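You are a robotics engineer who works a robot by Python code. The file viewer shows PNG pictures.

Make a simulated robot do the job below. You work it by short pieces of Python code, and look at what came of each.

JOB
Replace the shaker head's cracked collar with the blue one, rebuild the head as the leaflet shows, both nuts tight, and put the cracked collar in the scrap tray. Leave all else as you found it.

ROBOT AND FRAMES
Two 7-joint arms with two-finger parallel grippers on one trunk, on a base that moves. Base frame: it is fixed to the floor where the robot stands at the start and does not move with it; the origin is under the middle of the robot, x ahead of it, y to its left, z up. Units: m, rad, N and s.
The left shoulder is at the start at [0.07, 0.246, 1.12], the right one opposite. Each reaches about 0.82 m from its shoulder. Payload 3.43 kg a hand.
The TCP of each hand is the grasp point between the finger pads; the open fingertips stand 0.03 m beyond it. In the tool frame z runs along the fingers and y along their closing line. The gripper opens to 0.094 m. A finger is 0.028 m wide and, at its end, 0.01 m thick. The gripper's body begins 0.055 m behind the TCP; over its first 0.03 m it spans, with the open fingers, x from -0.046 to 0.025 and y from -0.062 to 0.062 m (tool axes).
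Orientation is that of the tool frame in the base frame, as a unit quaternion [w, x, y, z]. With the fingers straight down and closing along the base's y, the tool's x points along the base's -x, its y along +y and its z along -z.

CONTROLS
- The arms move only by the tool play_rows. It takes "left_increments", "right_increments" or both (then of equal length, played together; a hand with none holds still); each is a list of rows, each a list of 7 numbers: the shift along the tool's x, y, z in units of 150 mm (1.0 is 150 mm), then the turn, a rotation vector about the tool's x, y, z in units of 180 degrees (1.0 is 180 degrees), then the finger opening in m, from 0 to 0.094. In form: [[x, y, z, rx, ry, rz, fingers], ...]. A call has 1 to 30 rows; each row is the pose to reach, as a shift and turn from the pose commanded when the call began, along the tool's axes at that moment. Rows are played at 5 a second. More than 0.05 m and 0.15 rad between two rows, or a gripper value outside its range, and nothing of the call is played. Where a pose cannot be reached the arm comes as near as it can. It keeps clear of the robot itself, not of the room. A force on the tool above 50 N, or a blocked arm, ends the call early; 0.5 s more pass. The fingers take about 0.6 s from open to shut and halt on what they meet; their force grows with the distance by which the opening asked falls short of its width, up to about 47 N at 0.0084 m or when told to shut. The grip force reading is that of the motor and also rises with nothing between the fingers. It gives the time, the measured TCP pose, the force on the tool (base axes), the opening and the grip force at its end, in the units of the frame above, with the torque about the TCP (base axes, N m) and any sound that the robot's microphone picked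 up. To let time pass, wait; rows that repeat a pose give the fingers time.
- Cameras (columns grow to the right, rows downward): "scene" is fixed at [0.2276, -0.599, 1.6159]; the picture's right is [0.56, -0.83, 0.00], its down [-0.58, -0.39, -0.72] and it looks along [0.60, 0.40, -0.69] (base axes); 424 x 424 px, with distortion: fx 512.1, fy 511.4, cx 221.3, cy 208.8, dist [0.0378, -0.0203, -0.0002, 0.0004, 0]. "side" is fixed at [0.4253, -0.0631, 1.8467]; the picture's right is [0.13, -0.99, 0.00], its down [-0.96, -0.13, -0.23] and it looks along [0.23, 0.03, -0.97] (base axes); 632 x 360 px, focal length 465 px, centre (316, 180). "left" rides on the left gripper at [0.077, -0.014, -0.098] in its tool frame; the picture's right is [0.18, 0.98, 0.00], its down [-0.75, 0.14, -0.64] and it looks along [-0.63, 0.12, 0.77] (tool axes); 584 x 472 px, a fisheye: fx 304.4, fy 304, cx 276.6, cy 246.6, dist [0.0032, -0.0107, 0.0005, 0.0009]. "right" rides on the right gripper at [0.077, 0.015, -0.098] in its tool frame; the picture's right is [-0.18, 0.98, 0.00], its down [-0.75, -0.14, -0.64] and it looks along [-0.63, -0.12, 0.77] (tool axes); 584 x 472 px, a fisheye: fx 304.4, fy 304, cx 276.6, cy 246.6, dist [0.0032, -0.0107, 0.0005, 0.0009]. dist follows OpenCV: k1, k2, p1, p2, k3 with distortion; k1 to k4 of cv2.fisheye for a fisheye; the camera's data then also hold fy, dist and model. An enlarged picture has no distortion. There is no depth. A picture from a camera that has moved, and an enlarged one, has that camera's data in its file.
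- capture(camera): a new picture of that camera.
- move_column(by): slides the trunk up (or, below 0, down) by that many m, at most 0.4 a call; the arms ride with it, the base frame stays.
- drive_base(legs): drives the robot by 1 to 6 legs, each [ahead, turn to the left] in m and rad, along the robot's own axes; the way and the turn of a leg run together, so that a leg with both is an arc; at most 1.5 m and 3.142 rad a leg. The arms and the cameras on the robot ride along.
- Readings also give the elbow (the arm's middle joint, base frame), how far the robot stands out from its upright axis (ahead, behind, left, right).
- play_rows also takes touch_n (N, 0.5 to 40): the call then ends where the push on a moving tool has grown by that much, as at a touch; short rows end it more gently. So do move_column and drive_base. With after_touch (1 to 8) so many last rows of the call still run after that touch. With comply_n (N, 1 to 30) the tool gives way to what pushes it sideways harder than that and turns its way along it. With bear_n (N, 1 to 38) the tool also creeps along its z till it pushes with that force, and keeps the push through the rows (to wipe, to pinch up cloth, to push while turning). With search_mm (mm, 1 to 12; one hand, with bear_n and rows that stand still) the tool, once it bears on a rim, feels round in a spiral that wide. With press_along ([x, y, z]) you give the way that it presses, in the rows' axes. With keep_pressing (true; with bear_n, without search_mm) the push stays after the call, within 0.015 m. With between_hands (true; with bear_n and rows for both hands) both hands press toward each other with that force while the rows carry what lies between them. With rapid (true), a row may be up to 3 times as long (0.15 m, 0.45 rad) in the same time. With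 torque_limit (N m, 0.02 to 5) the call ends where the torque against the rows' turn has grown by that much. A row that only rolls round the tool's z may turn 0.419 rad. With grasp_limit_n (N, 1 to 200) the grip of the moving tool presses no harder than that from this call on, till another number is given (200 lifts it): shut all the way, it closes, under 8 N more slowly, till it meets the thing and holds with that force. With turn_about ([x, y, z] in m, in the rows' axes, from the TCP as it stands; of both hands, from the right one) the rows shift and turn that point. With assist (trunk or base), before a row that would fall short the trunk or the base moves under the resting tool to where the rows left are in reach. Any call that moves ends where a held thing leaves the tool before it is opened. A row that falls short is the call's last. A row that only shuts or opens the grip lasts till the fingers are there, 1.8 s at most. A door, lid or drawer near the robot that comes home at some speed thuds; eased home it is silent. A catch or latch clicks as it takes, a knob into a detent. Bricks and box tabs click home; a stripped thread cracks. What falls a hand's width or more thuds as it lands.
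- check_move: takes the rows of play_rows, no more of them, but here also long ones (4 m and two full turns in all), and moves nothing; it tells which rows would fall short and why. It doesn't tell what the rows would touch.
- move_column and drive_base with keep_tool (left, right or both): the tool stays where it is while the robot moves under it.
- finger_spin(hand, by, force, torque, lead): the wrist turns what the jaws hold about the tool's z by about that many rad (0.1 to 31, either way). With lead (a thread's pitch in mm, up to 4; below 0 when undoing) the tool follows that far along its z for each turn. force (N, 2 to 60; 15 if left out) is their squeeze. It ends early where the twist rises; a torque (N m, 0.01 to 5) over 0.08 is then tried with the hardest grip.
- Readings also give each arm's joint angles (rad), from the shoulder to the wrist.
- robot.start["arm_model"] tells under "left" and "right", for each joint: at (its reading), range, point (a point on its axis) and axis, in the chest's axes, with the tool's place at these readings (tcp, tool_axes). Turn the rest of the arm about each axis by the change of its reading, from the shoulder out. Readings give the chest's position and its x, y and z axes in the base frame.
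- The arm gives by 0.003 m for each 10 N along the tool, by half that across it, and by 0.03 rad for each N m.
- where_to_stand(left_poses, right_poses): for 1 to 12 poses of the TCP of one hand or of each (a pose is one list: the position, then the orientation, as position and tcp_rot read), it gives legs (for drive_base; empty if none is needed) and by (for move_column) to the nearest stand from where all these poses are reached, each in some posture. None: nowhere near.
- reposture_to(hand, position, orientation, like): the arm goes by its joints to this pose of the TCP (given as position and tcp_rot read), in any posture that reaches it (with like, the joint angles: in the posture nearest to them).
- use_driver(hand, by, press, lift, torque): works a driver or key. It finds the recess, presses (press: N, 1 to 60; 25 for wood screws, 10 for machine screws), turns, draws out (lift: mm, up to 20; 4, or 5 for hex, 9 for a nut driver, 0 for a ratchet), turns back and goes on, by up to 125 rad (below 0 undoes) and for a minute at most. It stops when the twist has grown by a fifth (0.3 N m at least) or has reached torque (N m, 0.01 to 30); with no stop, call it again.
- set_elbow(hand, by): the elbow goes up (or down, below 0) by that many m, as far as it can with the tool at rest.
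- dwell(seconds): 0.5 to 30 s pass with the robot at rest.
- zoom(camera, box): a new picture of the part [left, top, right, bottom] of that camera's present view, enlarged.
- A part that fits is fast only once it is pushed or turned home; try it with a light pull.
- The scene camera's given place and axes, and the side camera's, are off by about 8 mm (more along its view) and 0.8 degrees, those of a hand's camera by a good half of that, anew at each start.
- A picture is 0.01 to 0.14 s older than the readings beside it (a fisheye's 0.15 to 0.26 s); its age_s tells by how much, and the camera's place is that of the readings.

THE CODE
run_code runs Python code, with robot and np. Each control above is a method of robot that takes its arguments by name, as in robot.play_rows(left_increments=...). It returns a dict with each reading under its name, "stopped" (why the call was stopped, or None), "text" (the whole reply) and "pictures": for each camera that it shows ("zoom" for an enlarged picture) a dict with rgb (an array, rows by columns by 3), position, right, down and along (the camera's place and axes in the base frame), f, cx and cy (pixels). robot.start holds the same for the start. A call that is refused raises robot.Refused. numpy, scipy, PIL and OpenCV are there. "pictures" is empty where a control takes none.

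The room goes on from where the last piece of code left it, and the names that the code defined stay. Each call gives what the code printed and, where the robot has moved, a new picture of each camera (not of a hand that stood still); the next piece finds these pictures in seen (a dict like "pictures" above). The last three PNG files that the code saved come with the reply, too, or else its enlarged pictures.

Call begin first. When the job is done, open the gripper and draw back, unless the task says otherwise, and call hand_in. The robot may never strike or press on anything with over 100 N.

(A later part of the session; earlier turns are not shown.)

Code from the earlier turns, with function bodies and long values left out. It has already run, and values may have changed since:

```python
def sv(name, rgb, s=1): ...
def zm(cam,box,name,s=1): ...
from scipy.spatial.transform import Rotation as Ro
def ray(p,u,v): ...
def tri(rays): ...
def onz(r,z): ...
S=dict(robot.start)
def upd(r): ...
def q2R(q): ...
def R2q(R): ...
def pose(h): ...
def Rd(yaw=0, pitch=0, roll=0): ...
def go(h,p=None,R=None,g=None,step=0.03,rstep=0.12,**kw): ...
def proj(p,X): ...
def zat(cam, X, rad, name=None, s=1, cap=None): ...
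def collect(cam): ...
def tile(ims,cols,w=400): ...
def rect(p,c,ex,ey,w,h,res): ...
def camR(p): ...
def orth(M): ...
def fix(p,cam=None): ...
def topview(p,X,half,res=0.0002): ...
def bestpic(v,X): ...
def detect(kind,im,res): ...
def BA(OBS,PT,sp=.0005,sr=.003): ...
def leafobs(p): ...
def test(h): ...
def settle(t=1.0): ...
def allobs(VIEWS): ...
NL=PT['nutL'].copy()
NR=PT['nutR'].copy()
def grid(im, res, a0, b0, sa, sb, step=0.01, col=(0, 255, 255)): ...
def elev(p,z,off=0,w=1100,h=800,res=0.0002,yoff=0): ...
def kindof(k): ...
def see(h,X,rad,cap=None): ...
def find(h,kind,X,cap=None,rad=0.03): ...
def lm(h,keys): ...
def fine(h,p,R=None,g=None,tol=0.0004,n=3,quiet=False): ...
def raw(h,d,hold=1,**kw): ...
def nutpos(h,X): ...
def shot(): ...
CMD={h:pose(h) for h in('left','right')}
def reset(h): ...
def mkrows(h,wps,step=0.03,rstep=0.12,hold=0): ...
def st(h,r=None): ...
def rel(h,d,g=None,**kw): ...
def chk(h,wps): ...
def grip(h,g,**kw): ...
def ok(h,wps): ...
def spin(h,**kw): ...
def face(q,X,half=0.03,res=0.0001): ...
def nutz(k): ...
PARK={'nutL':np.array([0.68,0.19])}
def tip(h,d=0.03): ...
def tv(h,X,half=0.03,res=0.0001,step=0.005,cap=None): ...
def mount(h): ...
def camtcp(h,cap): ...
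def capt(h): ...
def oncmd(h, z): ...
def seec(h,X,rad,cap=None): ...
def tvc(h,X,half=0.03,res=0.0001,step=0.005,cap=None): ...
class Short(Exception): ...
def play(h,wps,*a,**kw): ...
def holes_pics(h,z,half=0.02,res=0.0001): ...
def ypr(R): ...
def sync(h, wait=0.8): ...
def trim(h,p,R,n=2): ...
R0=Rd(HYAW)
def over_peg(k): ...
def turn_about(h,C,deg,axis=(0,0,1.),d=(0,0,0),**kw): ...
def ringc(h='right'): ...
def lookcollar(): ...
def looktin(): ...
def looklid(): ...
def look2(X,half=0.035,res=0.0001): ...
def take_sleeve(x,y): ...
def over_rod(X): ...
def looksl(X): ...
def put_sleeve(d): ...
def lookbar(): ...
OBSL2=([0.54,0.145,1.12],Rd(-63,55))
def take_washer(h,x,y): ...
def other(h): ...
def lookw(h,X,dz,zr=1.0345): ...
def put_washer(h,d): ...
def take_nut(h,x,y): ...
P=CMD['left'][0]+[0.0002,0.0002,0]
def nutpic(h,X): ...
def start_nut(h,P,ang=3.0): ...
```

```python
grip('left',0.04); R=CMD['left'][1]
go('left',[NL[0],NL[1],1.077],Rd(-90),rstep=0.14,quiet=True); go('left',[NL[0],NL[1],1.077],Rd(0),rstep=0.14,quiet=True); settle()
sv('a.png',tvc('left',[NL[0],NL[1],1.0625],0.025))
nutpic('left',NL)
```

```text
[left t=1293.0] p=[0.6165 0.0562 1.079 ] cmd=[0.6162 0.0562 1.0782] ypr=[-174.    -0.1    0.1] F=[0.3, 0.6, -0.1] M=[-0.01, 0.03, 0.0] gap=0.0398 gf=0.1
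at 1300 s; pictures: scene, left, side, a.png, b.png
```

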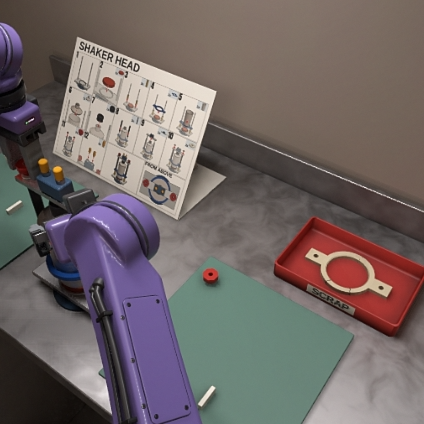

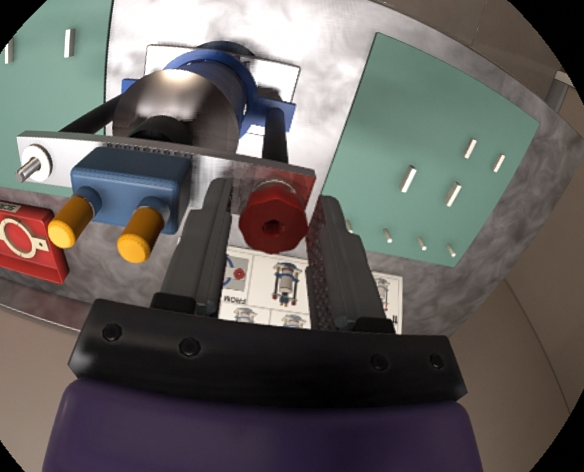

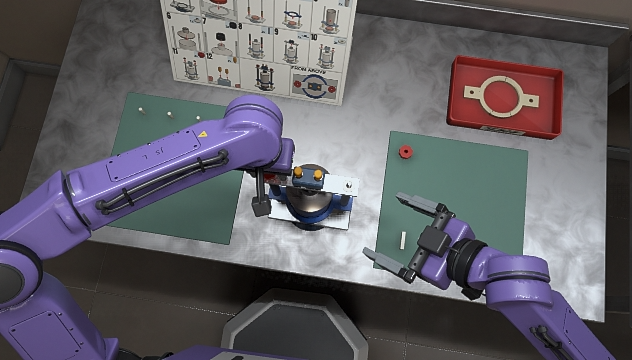

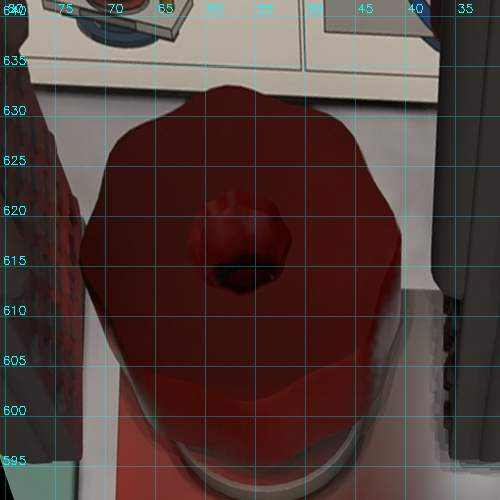

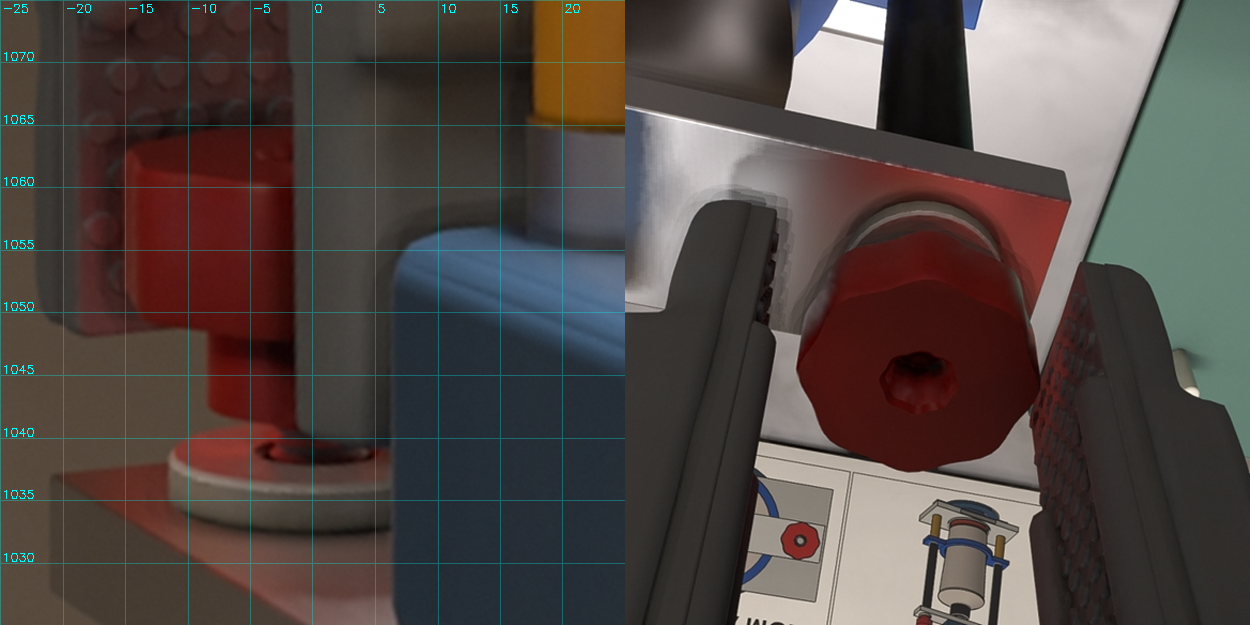

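```python
import inspect
P=[0.6170,0.0562]
go('left',[P[0],P[1],1.077],R0,gain=0); settle(0.6); st('left')
r=spin('left',by=14,force=12,torque=0.08,lead=1.25); print(r['text'][:900])
settle(0.8); nutpic('left',NL)
```

```text
[left t=1300.3] p=[0.6191 0.0558 1.0763] cmd=[0.617  0.0562 1.077 ] ypr=[-1.5 -0.2  0. ] F=[0.7, 0.6, 0.5] M=[0.0, -0.01, 0.0] gap=0.0398 gf=0.1
[left t=1300.9] p=[0.6185 0.0559 1.0758] cmd=[0.617  0.0562 1.077 ] ypr=[-1.6 -0.1  0. ] F=[-0.6, 0.9, 0.3] M=[-0.01, 0.0, 0.04] gap=0.0398 gf=0.0
[left t=1343.4] p=[0.6154 0.0561 1.0754] cmd=[0.6154 0.0561 1.0754] ypr=[96.  -0.3 -0.3] F=[0.8, 0.1, 0.0] M=[0.01, 0.03, 0.06] gap=0.0485 gf=0.1
   > fingers rolled: 13.998
   > strokes: 5
time: 1343.4
left_position: [0.6154, 0.0561, 1.0754]
left_tcp_rot: [-0.004, 0.743, -0.669, 0.0]
left_ft_force: [0.8, 0.1, 0.0]
left_mean force: [-0.18, -0.21, -0.45]
left_moment: [0.01, 0.03, 0.06]
left_finger_gap: 0.0485
left_grasp_force: 0.1
left_joint angles: [2.185, 0.475, 1.396, 1.682, -0.363, -2.004, -2.768]
left_elbow: [0.4621, 0.355, 1.2294]
right_position: [0.5299, -0.1695, 1.1203]
right_tcp_rot: [0.39, -0.477, 0.748, 0.248]
right_ft_force: [-0.5, -1.0, -0.8]
right_mean force: [-0.12, 0.08, -0.26]
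right_moment: [0.01, -0.02, -0.03]
right_finger_gap: 0.0942
right_grasp_force: 0.1
right_joint angles: [2.414, 1.592, 1.321, 2.421, -0.581, -1.203, 0.101]
right_elbow: [0.2627, -0.537, 1.0898]
trunk travel left (down, up): [-0.658, 0.182]
robot x, y, heading: [0.1693, 0.0004, -0.0]
stands out: [0.502, 0.272, 0.42, 0.604]
chest position: [0.1697, -0.001, 1.0776]
chest axes: [[1.0, -0.00
at 1344 s; pictures: scene, left, side, b.png
```

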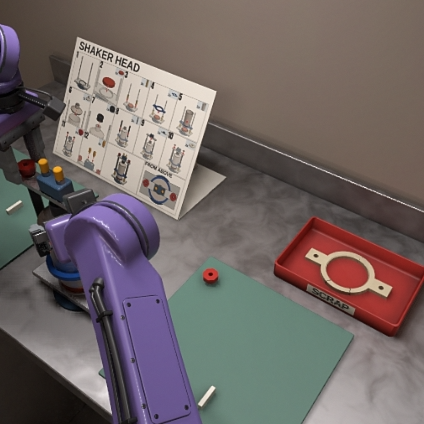

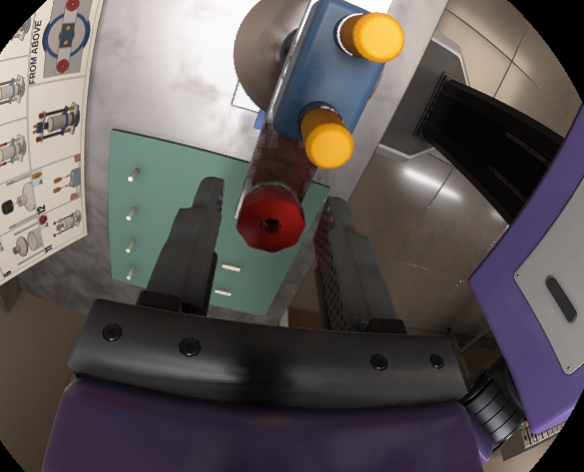

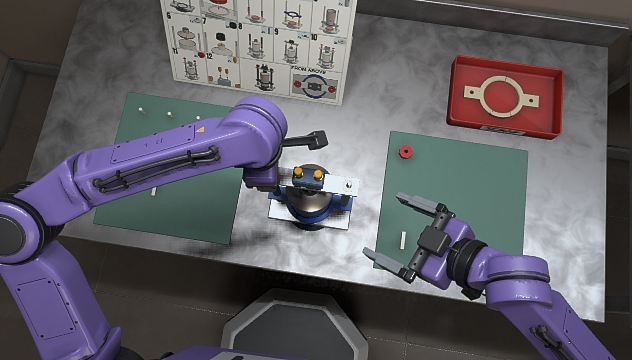

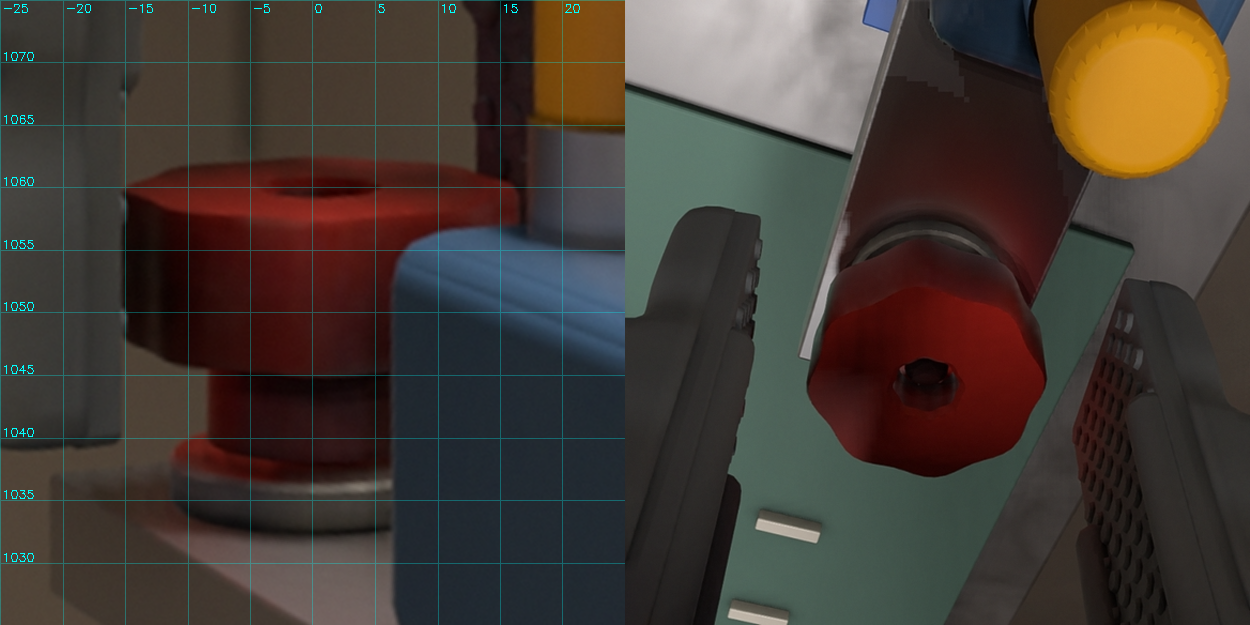

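```python
r=spin('left',by=12,force=12,torque=0.08,lead=1.25); print(r['text'][-700:])
settle(0.8); nutpic('left',NL)
```

```text
[left t=1387.9] p=[0.6169 0.0552 1.0736] cmd=[0.6169 0.0552 1.0736] ypr=[-135.8   -0.2   -0.1] F=[0.9, 0.7, -0.1] M=[-0.01, 0.0, 0.0] gap=0.0475 gf=0.0 STOP=the twist at the wrist rose to the torque asked for
   > fingers rolled: 6.824
   > strokes: 5
   > stopped: the twist at the wrist rose to the torque asked for
1]
right_position: [0.53, -0.1694, 1.1202]
right_tcp_rot: [0.39, -0.477, 0.748, 0.248]
right_ft_force: [0.0, -0.2, 0.6]
right_mean force: [0.35, -0.09, -0.05]
right_moment: [0.0, -0.04, 0.03]
right_finger_gap: 0.0942
right_grasp_force: 0.0
right_joint angles: [2.414, 1.592, 1.321, 2.421, -0.581, -1.203, 0.101]
right_elbow: [0.2627, -0.537, 1.0898]
trunk travel left (down, up): [-0.658, 0.182]
robot x, y, heading: [0.1693, 0.0004, -0.0]
stands out: [0.516, 0.272, 0.383, 0.604]
chest position: [0.1699, -0.001, 1.0776]
chest axes: [[1.0, -0.0006, -0.0001], [0.0006, 1.0, 0.0001], [0.0001, -0.0001, 1.0]]
fingers rolled: 6.824
strokes: 5
stopped: the twist at the wrist rose to the torque asked for
at 1389 s; pictures: scene, left, side, b.png
```

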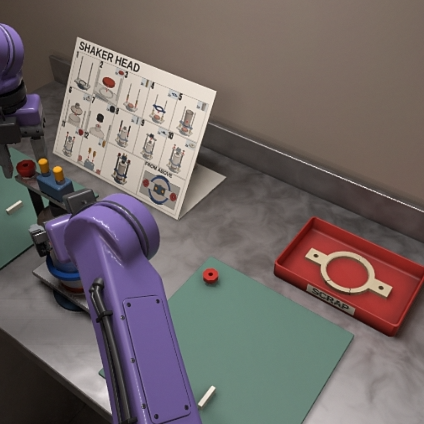

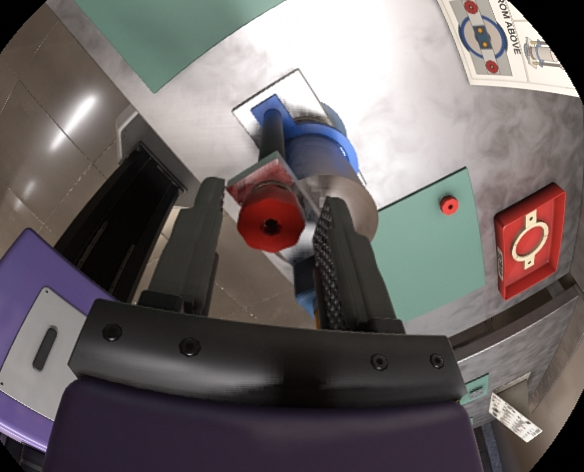

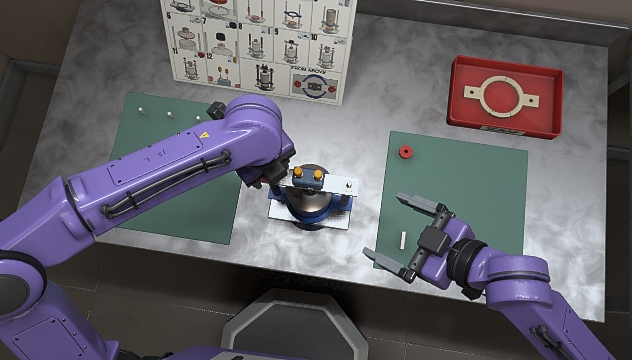

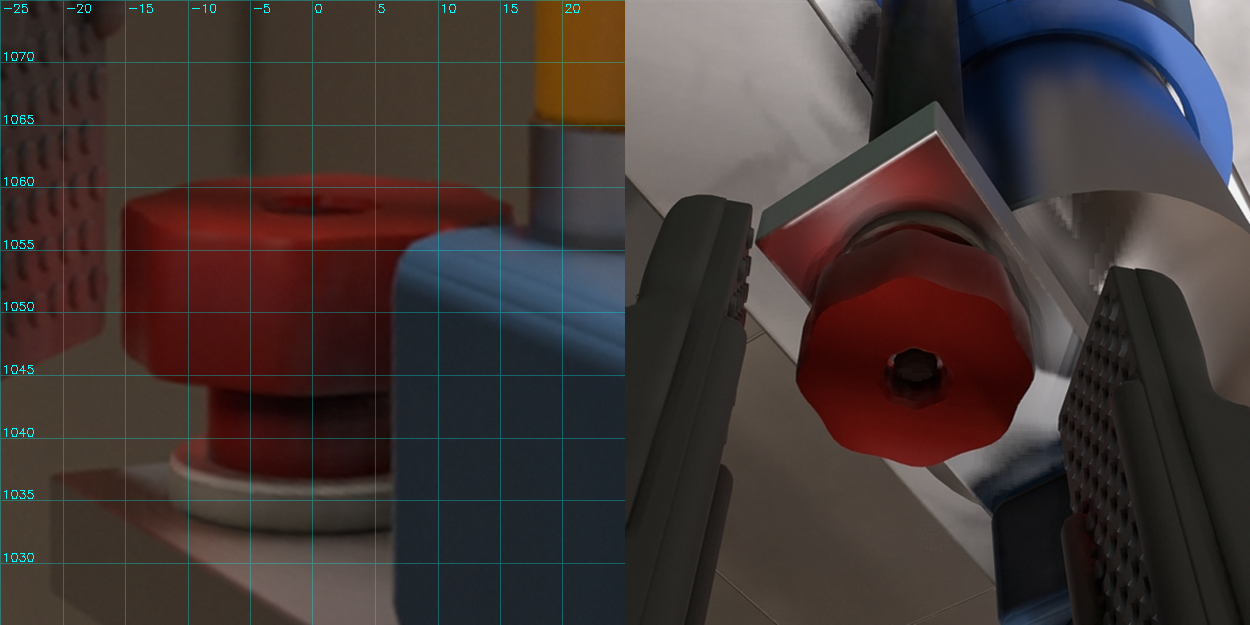

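```python
print(S['left_joint angles'], S["left joints allow a turn about the tool's z of"])
p=CMD['left'][0]
go('left',[p[0],p[1],1.135],step=0.012,gain=0)
go('left',[p[0],p[1]+0.03,1.14],Rd(-70))
go('left',[p[0],p[1]+0.06,1.14],R0)
print(S['left_joint angles'])
print(OBSL2, PARK)
```

```text
[2.597, 0.3, 0.901, 1.676, -0.122, -1.627, -0.969] [5.585, -2.094]
[left t=1390.5] p=[0.6163 0.0564 1.1364] cmd=[0.6169 0.0552 1.135 ] ypr=[-135.8   -0.2   -0.1] F=[0.7, -0.8, 0.8] M=[0.0, 0.02, 0.0] gap=0.0475 gf=0.0
[left t=1393.0] p=[0.6174 0.0856 1.1417] cmd=[0.617  0.0853 1.1405] ypr=[-70.2  -0.2  -0.1] F=[-1.1, 0.0, 0.0] M=[-0.01, 0.05, -0.02] gap=0.0475 gf=0.0
[left t=1395.6] p=[0.6178 0.1158 1.1408] cmd=[0.6172 0.1154 1.1402] ypr=[-2.1 -0.1 -0.1] F=[1.0, 0.2, 1.4] M=[0.02, -0.02, 0.0] gap=0.0475 gf=0.1
[2.798, 0.346, 0.737, 1.63, 0.072, -1.787, 1.236]
([0.54, 0.145, 1.12], Rotation.from_matrix(array([[-0.2604,  0.891 ,  0.3719],
                            [ 0.5111,  0.454 , -0.7299],
                            [-0.8192,  0.    , -0.5736]]))) {'nutL': array([0.681 , 0.1905]), 'wL': array([0.732 , 0.1917]), 'nutR': array([ 0.7647, -0.2215]), 'wR': array([ 0.7643, -0.2747]), 'bar': array([ 0.5562, -0.2949]), 'cap': array([0.6745, 0.436 ]), 'lid': array([0.5572, 0.2881]), 'tin': array([0.562, 0.197])}
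at 1396 s; pictures: scene, left, side
```

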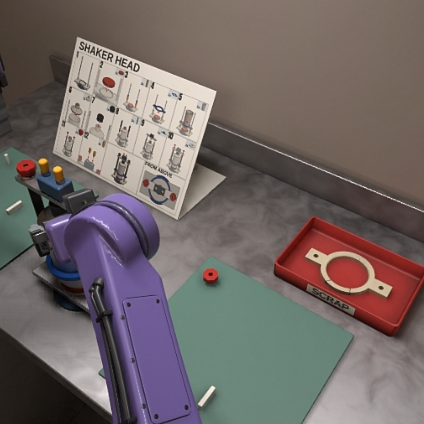

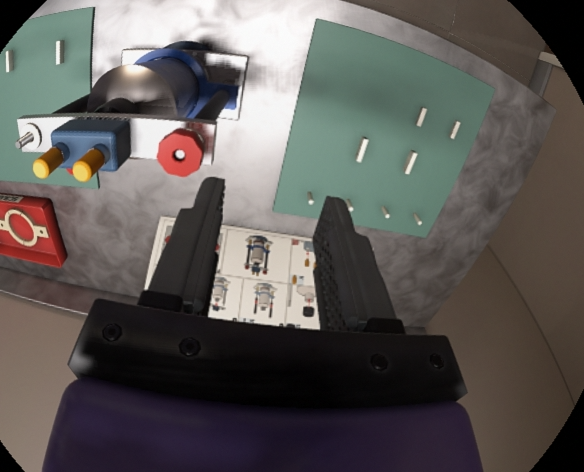

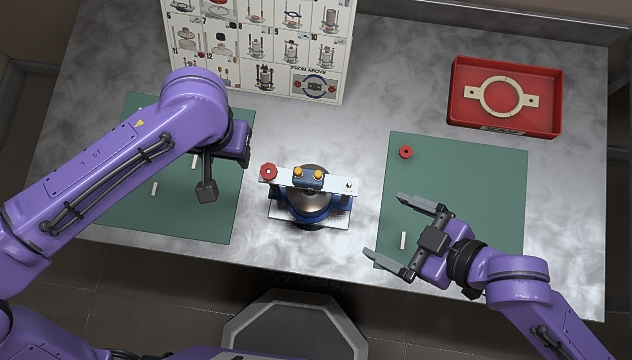

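```python
wl=[([0.58,0.17,1.15],Rd(-30,25),0.094),(OBSL2[0],OBSL2[1],0.094)]
print(ok('left',wl))
x,y=PARK['nutR']
wr=[([0.58,-0.24,1.10],Rd(30,25),0.06),([0.68,-0.24,1.0],R0,0.045),([x,y,0.90],R0,0.045)]
print(ok('right',wr))
```

```text
every row is in reach
True
every row is in reach
True
at 1396 s; pictures: scene, side
```

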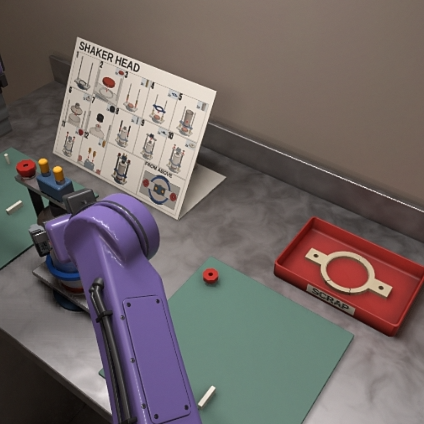

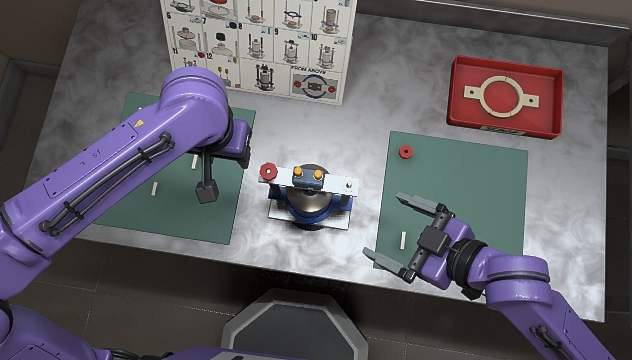

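```python
for w in wl: go('left',*w)
for w in wr: go('right',*w)
go('right',[x,y,0.855],R0,step=0.015)
trim('right',[x,y,0.855],R0)
sv('a.png',tvc('right',[x,y,0.808],0.03))
print(S['right_joint angles'],S['chest position'])
```

```text
[left t=1397.6] p=[0.5807 0.1703 1.1494] cmd=[0.5802 0.1701 1.1498] ypr=[-29.9 -25.   -0. ] F=[0.1, 0.6, 0.4] M=[0.02, 0.01, -0.03] gap=0.0939 gf=0.0
[left t=1399.5] p=[0.5411 0.1456 1.1205] cmd=[0.5403 0.1452 1.1202] ypr=[-62.6 -54.9  -0.5] F=[0.1, -0.2, 0.0] M=[0.0, 0.0, -0.01] gap=0.0939 gf=0.1
[right t=1402.0] p=[ 0.5805 -0.2395  1.0994] cmd=[ 0.5801 -0.2398  1.0998] ypr=[ 30.  -25.3  -0.2] F=[-0.1, 0.6, 0.6] M=[-0.04, 0.0, 0.01] gap=0.0599 gf=0.0
[right t=1403.8] p=[ 0.6816 -0.2397  1.0009] cmd=[ 0.6805 -0.2399  1.0003] ypr=[-1.7  0.3 -0.2] F=[0.4, -1.0, 0.0] M=[0.04, 0.02, -0.01] gap=0.045 gf=0.1
[right t=1405.4] p=[ 0.7632 -0.2202  0.9005] cmd=[ 0.7642 -0.2211  0.9002] ypr=[-1.7  0.3 -0.1] F=[0.3, -1.2, -0.4] M=[-0.01, 0.06, -0.04] gap=0.045 gf=0.1
[right t=1406.8] p=[ 0.766  -0.2213  0.8554] cmd=[ 0.7651 -0.2214  0.8551] ypr=[-1.7  0.2 -0.1] F=[0.1, -0.5, 0.4] M=[-0.02, -0.01, 0.03] gap=0.045 gf=0.0
  trim right cam [ 0.7655 -0.222   0.8542] [-1.83 -0.   -0.37] read [ 0.7637 -0.2205  0.8558] [-1.72 -0.01 -0.46]
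[1.834, 0.599, 1.054, 1.339, -0.826, -1.522, 1.115] [0.1692, 0.0006, 1.0812]
at 1410 s; pictures: scene, right, left, side, a.png
```

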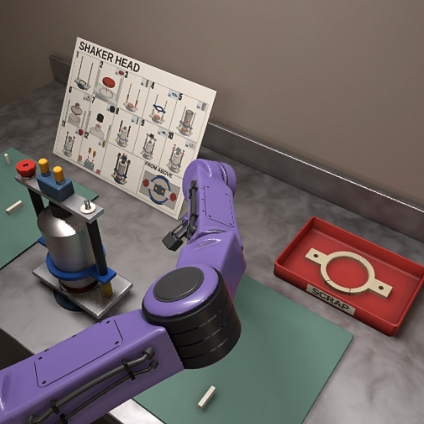

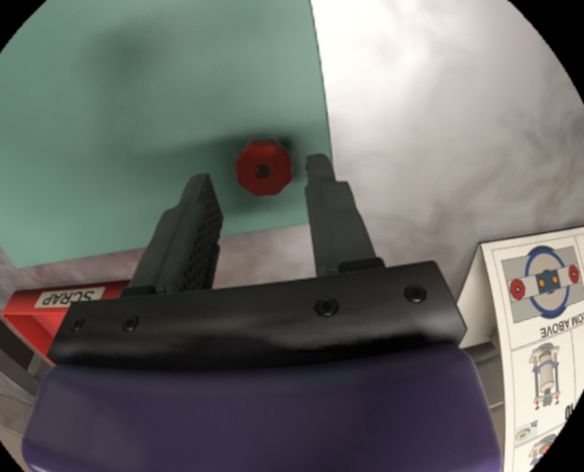

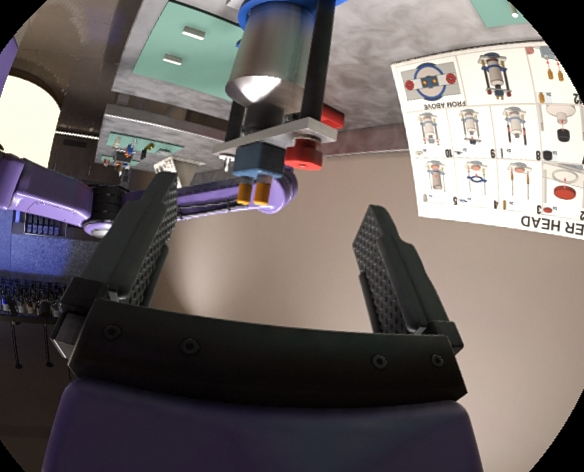

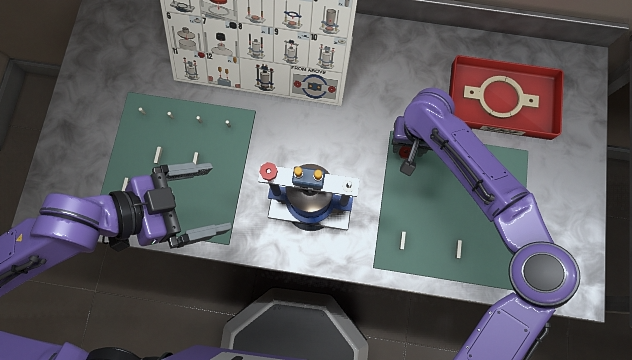

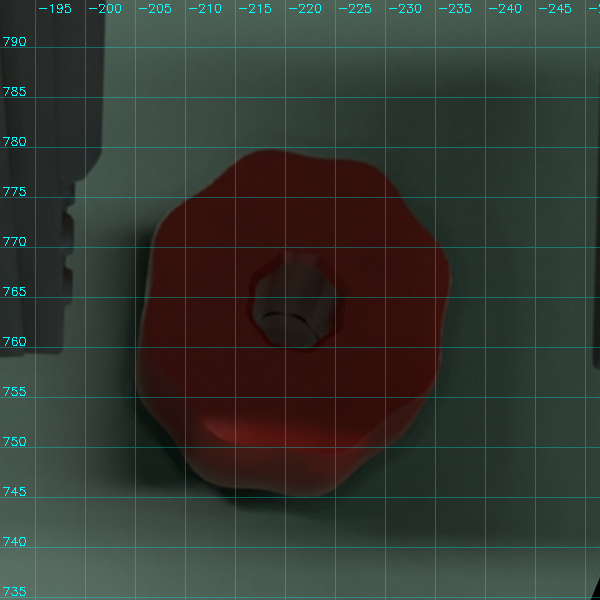

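```python
take_nut('right',0.7646,-0.2211)
settle(0.5); st('right')
wr=[([0.72,-0.22,1.0],R0,None),([0.64,-0.17,1.135],R0,None),([NR[0],NR[1]-0.01,1.135],R0,None)]
print(ok('right',wr))
sv('a.png',tvc('right',[0.7646,-0.2211,CMD['right'][0][2]-0.015],0.03))
```

```text
[right t=1412.7] p=[ 0.7647 -0.2212  0.8226] cmd=[ 0.7646 -0.2211  0.823 ] ypr=[-1.7 -0.  -0.5] F=[-0.2, -0.6, 0.7] M=[0.0, -0.04, 0.0] gap=0.045 gf=0.1
[right t=1413.9] p=[ 0.7647 -0.2212  0.8226] cmd=[ 0.7646 -0.2211  0.823 ] ypr=[-1.7 -0.  -0.5] F=[-0.4, -0.2, 0.7] M=[-0.02, -0.02, -0.01] gap=0.0312 gf=27.7
[right t=1415.4] p=[ 0.7632 -0.2203  0.8526] cmd=[ 0.7646 -0.2211  0.853 ] ypr=[-1.7 -0.  -0.5] F=[1.1, -0.2, 0.0] M=[0.0, -0.04, -0.01] gap=0.0312 gf=27.4
[right t=1415.9] p=[ 0.7634 -0.2202  0.8527] cmd=[ 0.7646 -0.2211  0.853 ] ypr=[-1.7 -0.  -0.5] F=[-0.6, -0.3, 0.1] M=[0.01, 0.01, 0.03] gap=0.0312 gf=27.8
every row is in reach
True
at 1416 s; pictures: scene, right, side, a.png
```

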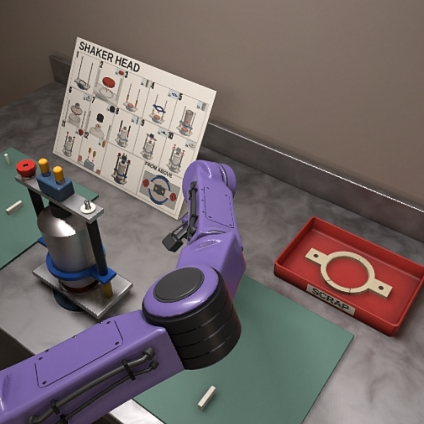

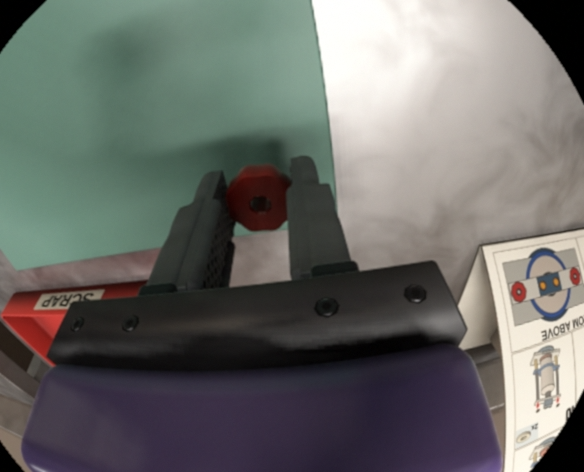

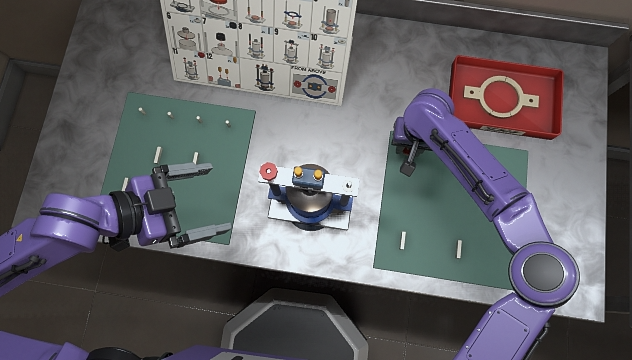

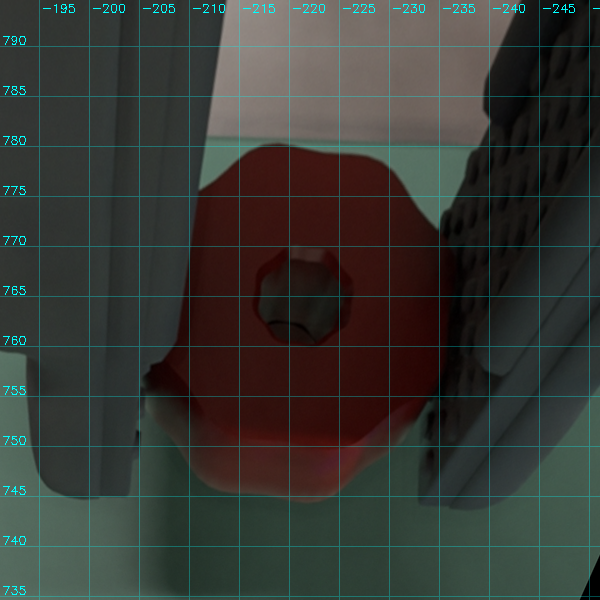

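```python
for w in wr: go('right',*w)
RS=Rd(88.3)
print(ok('right',[([NR[0],NR[1],1.135],RS,None),([NR[0],NR[1],1.08],RS,None),([NR[0],NR[1],1.08],Rd(0),None),([NR[0],NR[1],1.08],Rd(-85),None)]))
go('right',[NR[0],NR[1],1.135],RS)
go('right',[NR[0],NR[1],1.097],RS,step=0.008,touch_n=3)
trim('right',[NR[0],NR[1],1.097],RS)
print(S['right_joint angles'])
lookw('right',NR,0.015,1.0385)
```

```text
[right t=1417.6] p=[ 0.7181 -0.2179  0.9994] cmd=[ 0.7194 -0.2194  0.9998] ypr=[-1.7 -0.  -0.5] F=[-0.7, 0.8, 0.6] M=[-0.02, 0.02, -0.01] gap=0.0312 gf=27.5
[right t=1419.4] p=[ 0.6392 -0.1685  1.1343] cmd=[ 0.6398 -0.1696  1.1348] ypr=[-1.7 -0.  -0.5] F=[0.1, 0.5, 0.3] M=[0.04, -0.04, -0.05] gap=0.0312 gf=27.7
[right t=1420.7] p=[ 0.6125 -0.0976  1.1349] cmd=[ 0.6124 -0.0981  1.135 ] ypr=[-1.7 -0.1 -0.5] F=[0.0, -0.4, 0.6] M=[0.01, -0.01, -0.02] gap=0.0312 gf=27.7
every row is in reach
True
[right t=1424.0] p=[ 0.612  -0.0881  1.1347] cmd=[ 0.6122 -0.0883  1.1349] ypr=[88.4  0.1 -0.1] F=[-0.5, -0.4, 0.1] M=[0.01, -0.01, 0.0] gap=0.0312 gf=27.6
[right t=1426.0] p=[ 0.6114 -0.0892  1.0968] cmd=[ 0.6121 -0.0886  1.0969] ypr=[88.4  0.2 -0.2] F=[0.1, -0.3, -1.5] M=[0.01, -0.03, -0.04] gap=0.0312 gf=27.7
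  trim right cam [ 0.6142 -0.0897  1.0957] [88.35 -0.24  0.11] read [ 0.6122 -0.0893  1.0958] [88.38 -0.24  0.25]
[2.073, 0.579, 1.58, 1.709, -0.309, -2.231, 0.435]
at 1429 s; pictures: scene, right, side, a.png, b.png
```

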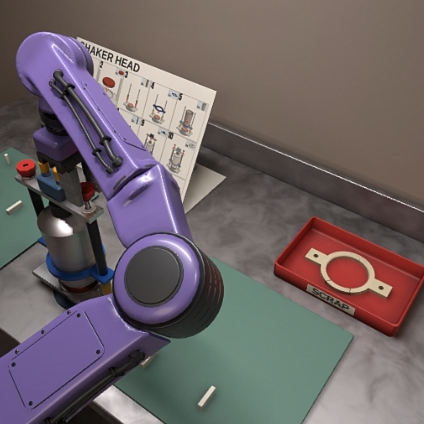

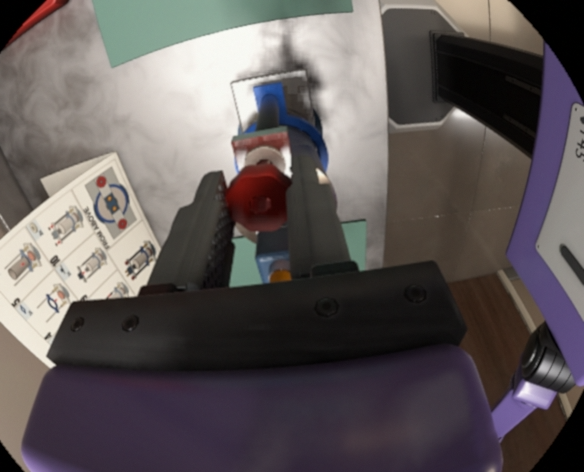

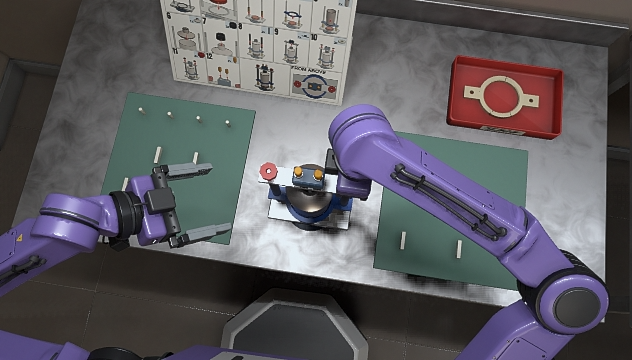

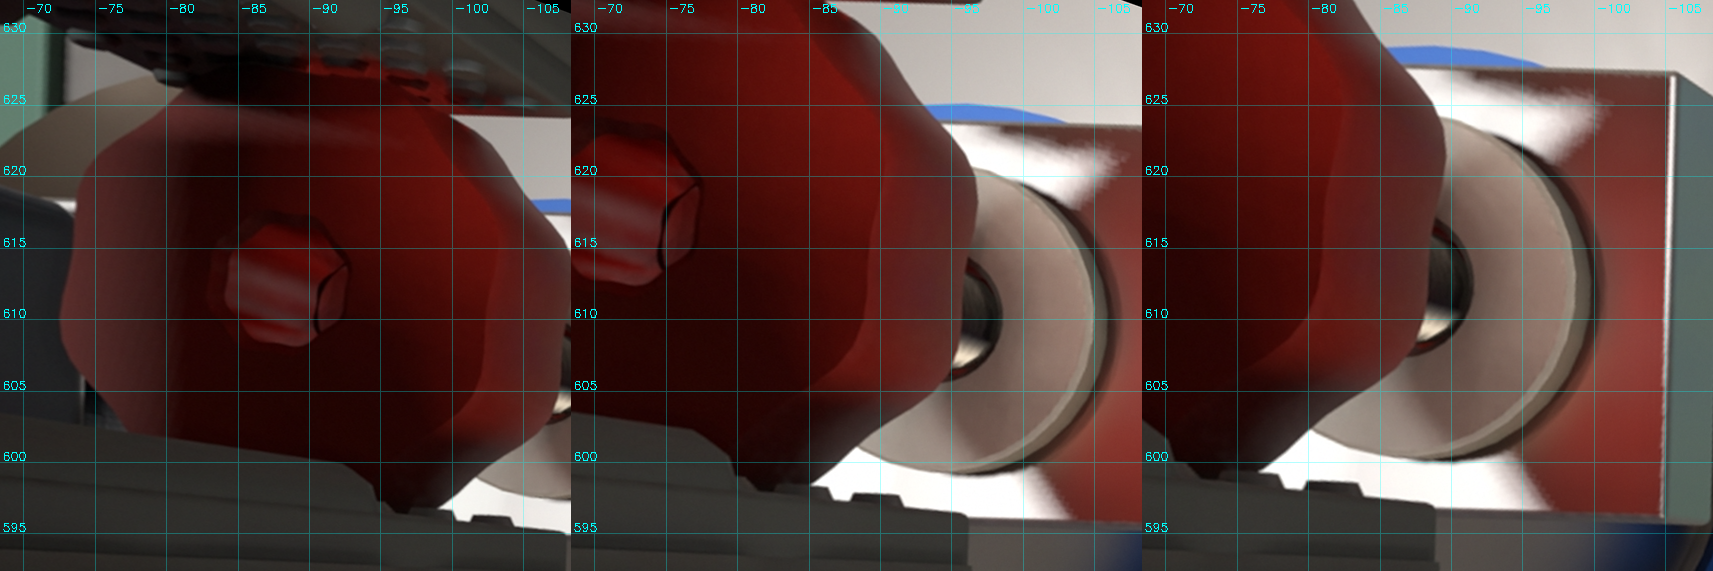

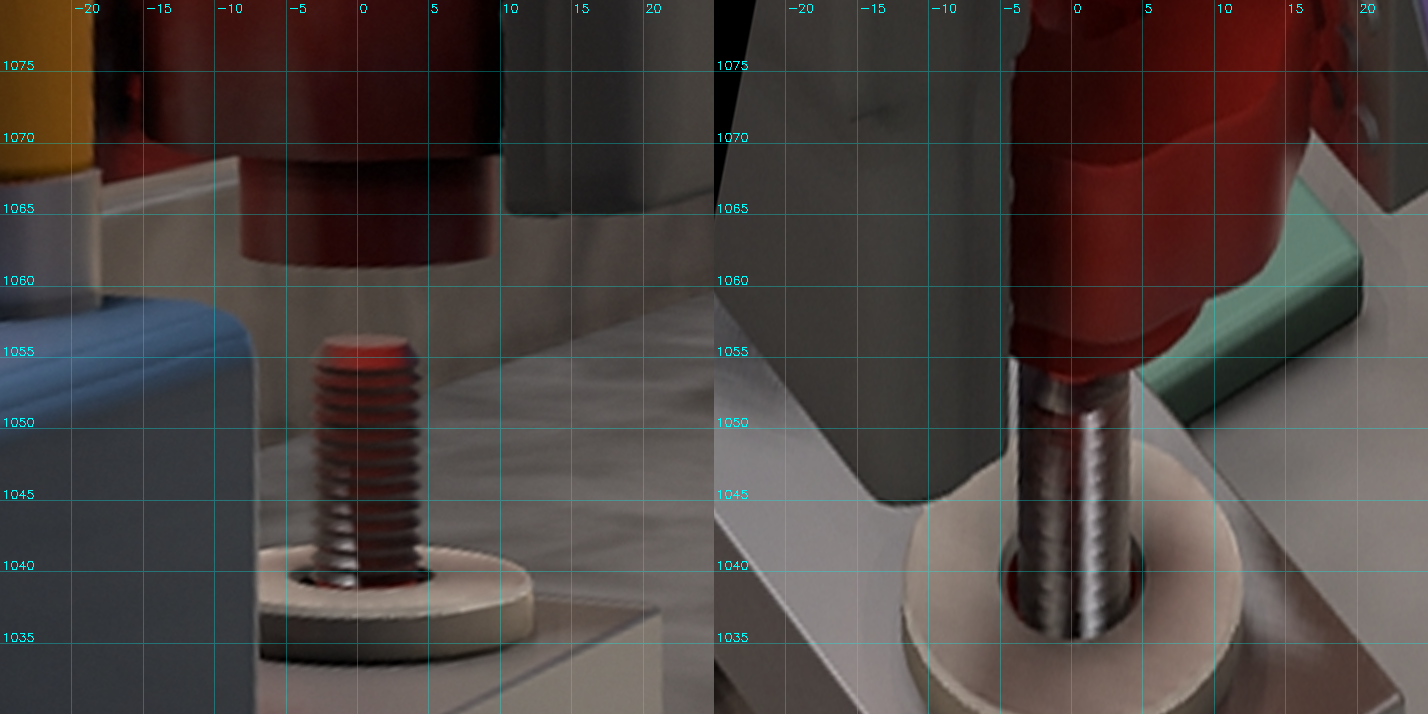

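```python
PR=[NR[0]-0.0003,NR[1]+0.0007]
go('right',[PR[0],PR[1],1.094],RS,gain=0); settle(0.5)
r=go('right',[PR[0],PR[1],1.076],RS,step=0.001,touch_n=3,gain=0); settle(0.8); st('right')
Y=[NR[0],NR[1],1.055]; sv('b.png',np.hstack([face(see(c,Y,0.035),Y,0.025,0.00007) for c in ('left','scene')]))
```

```text
[right t=1429.9] p=[ 0.6126 -0.0879  1.0933] cmd=[ 0.6121 -0.0877  1.094 ] ypr=[88.4 -0.2  0.2] F=[0.5, 1.0, -0.3] M=[0.01, 0.04, 0.03] gap=0.0312 gf=27.9
[right t=1434.3] p=[ 0.6126 -0.0883  1.0796] cmd=[ 0.6126 -0.0883  1.0796] ypr=[88.4 -0.1  0.1] F=[0.4, -0.6, -0.4] M=[-0.02, -0.02, -0.02] gap=0.0312 gf=27.8 STOP=stopped in row 17 (right hand): the force on the tool changed by as much as was asked; the commanded pose now lies on the row's line, as far along as the tool got
   > stopped in row 17 (right hand): the force on the tool changed by as much as was asked; the commanded pose now lies on the row's line, as far along as the tool got
[right t=1435.1] p=[ 0.6126 -0.0883  1.0796] cmd=[ 0.6126 -0.0883  1.0796] ypr=[88.4 -0.1  0.1] F=[0.8, -0.8, -0.5] M=[0.0, -0.02, 0.02] gap=0.0312 gf=27.7
at 1435 s; pictures: scene, right, side, b.png
```

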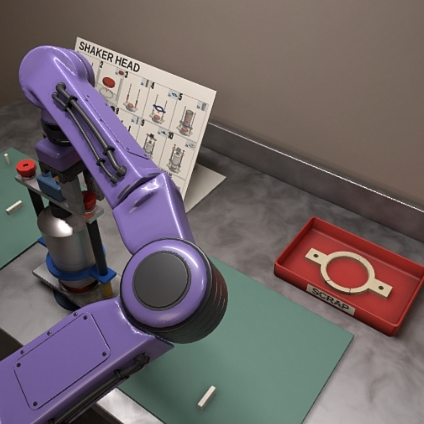

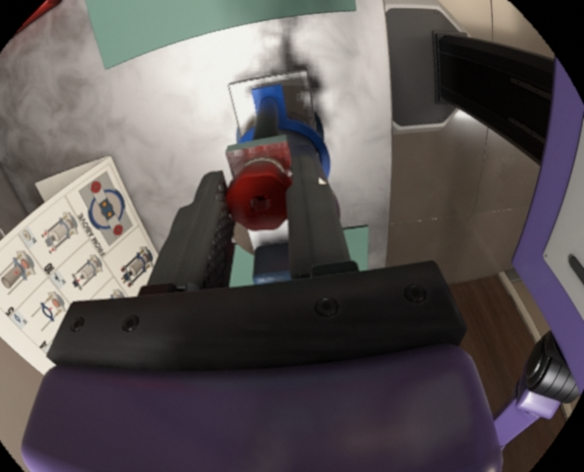

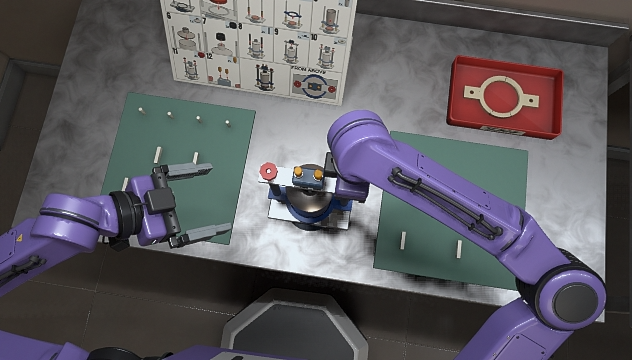

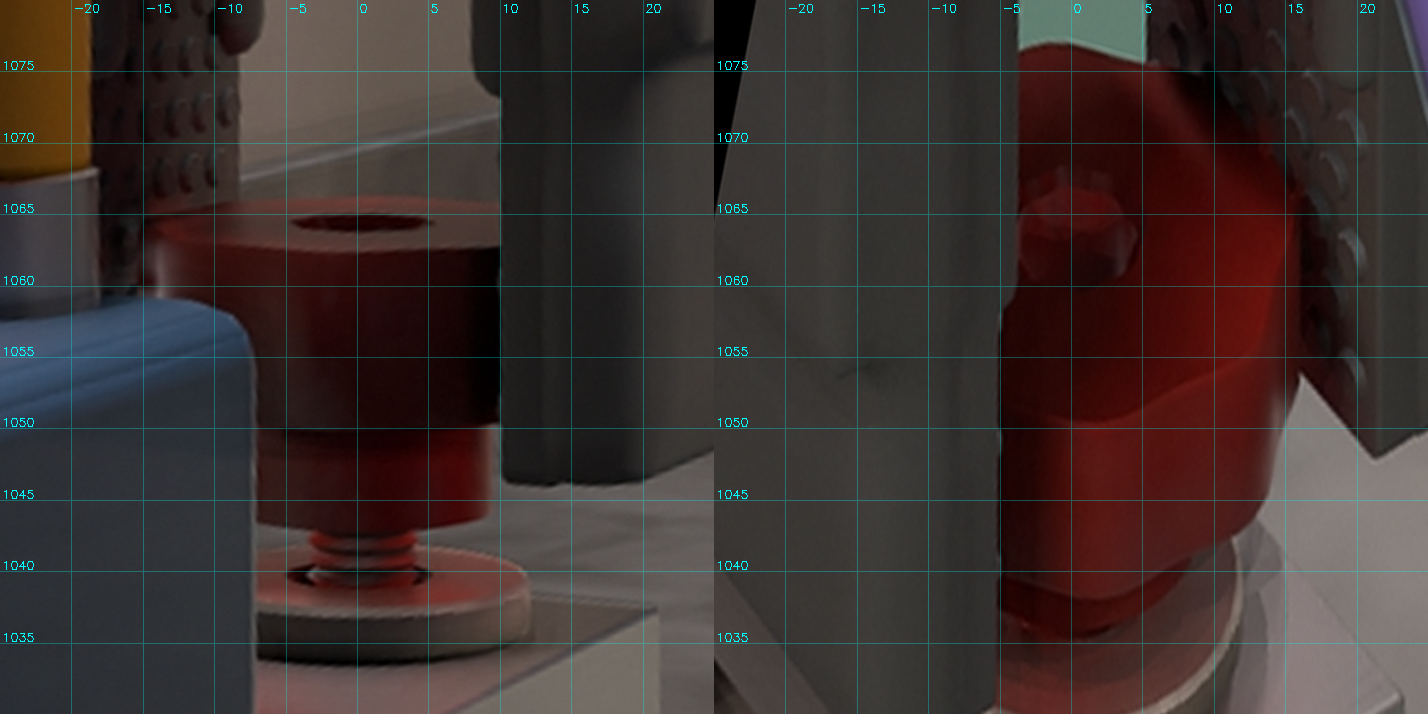

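```python
r=start_nut('right',[0.6124,-0.0882],2.5)
print(S['right_joint angles'])
d=upd(robot.dwell(seconds=1)); print(S['right_mean force'])
Y=[NR[0],NR[1],1.055]; sv('b.png',np.hstack([face(see(c,Y,0.035),Y,0.025,0.00007) for c in ('left','scene')]))
```

```text
[right t=1440.0] p=[ 0.6127 -0.0884  1.0791] cmd=[ 0.6124 -0.0882  1.0785] ypr=[-54.8   0.5  -0.1] F=[-1.6, 0.4, -0.3] M=[0.13, -0.2, 0.04] gap=0.0312 gf=27.2
[right t=1440.6] p=[ 0.6127 -0.0884  1.0791] cmd=[ 0.6124 -0.0882  1.0785] ypr=[-54.8   0.5  -0.1] F=[-1.0, -0.3, -0.9] M=[0.12, -0.16, -0.02] gap=0.0312 gf=27.7
[2.567, 0.44, 0.951, 1.745, -0.194, -1.695, 2.412]
[-0.79, -0.58, -0.72]
at 1442 s; pictures: scene, right, side, b.png
```

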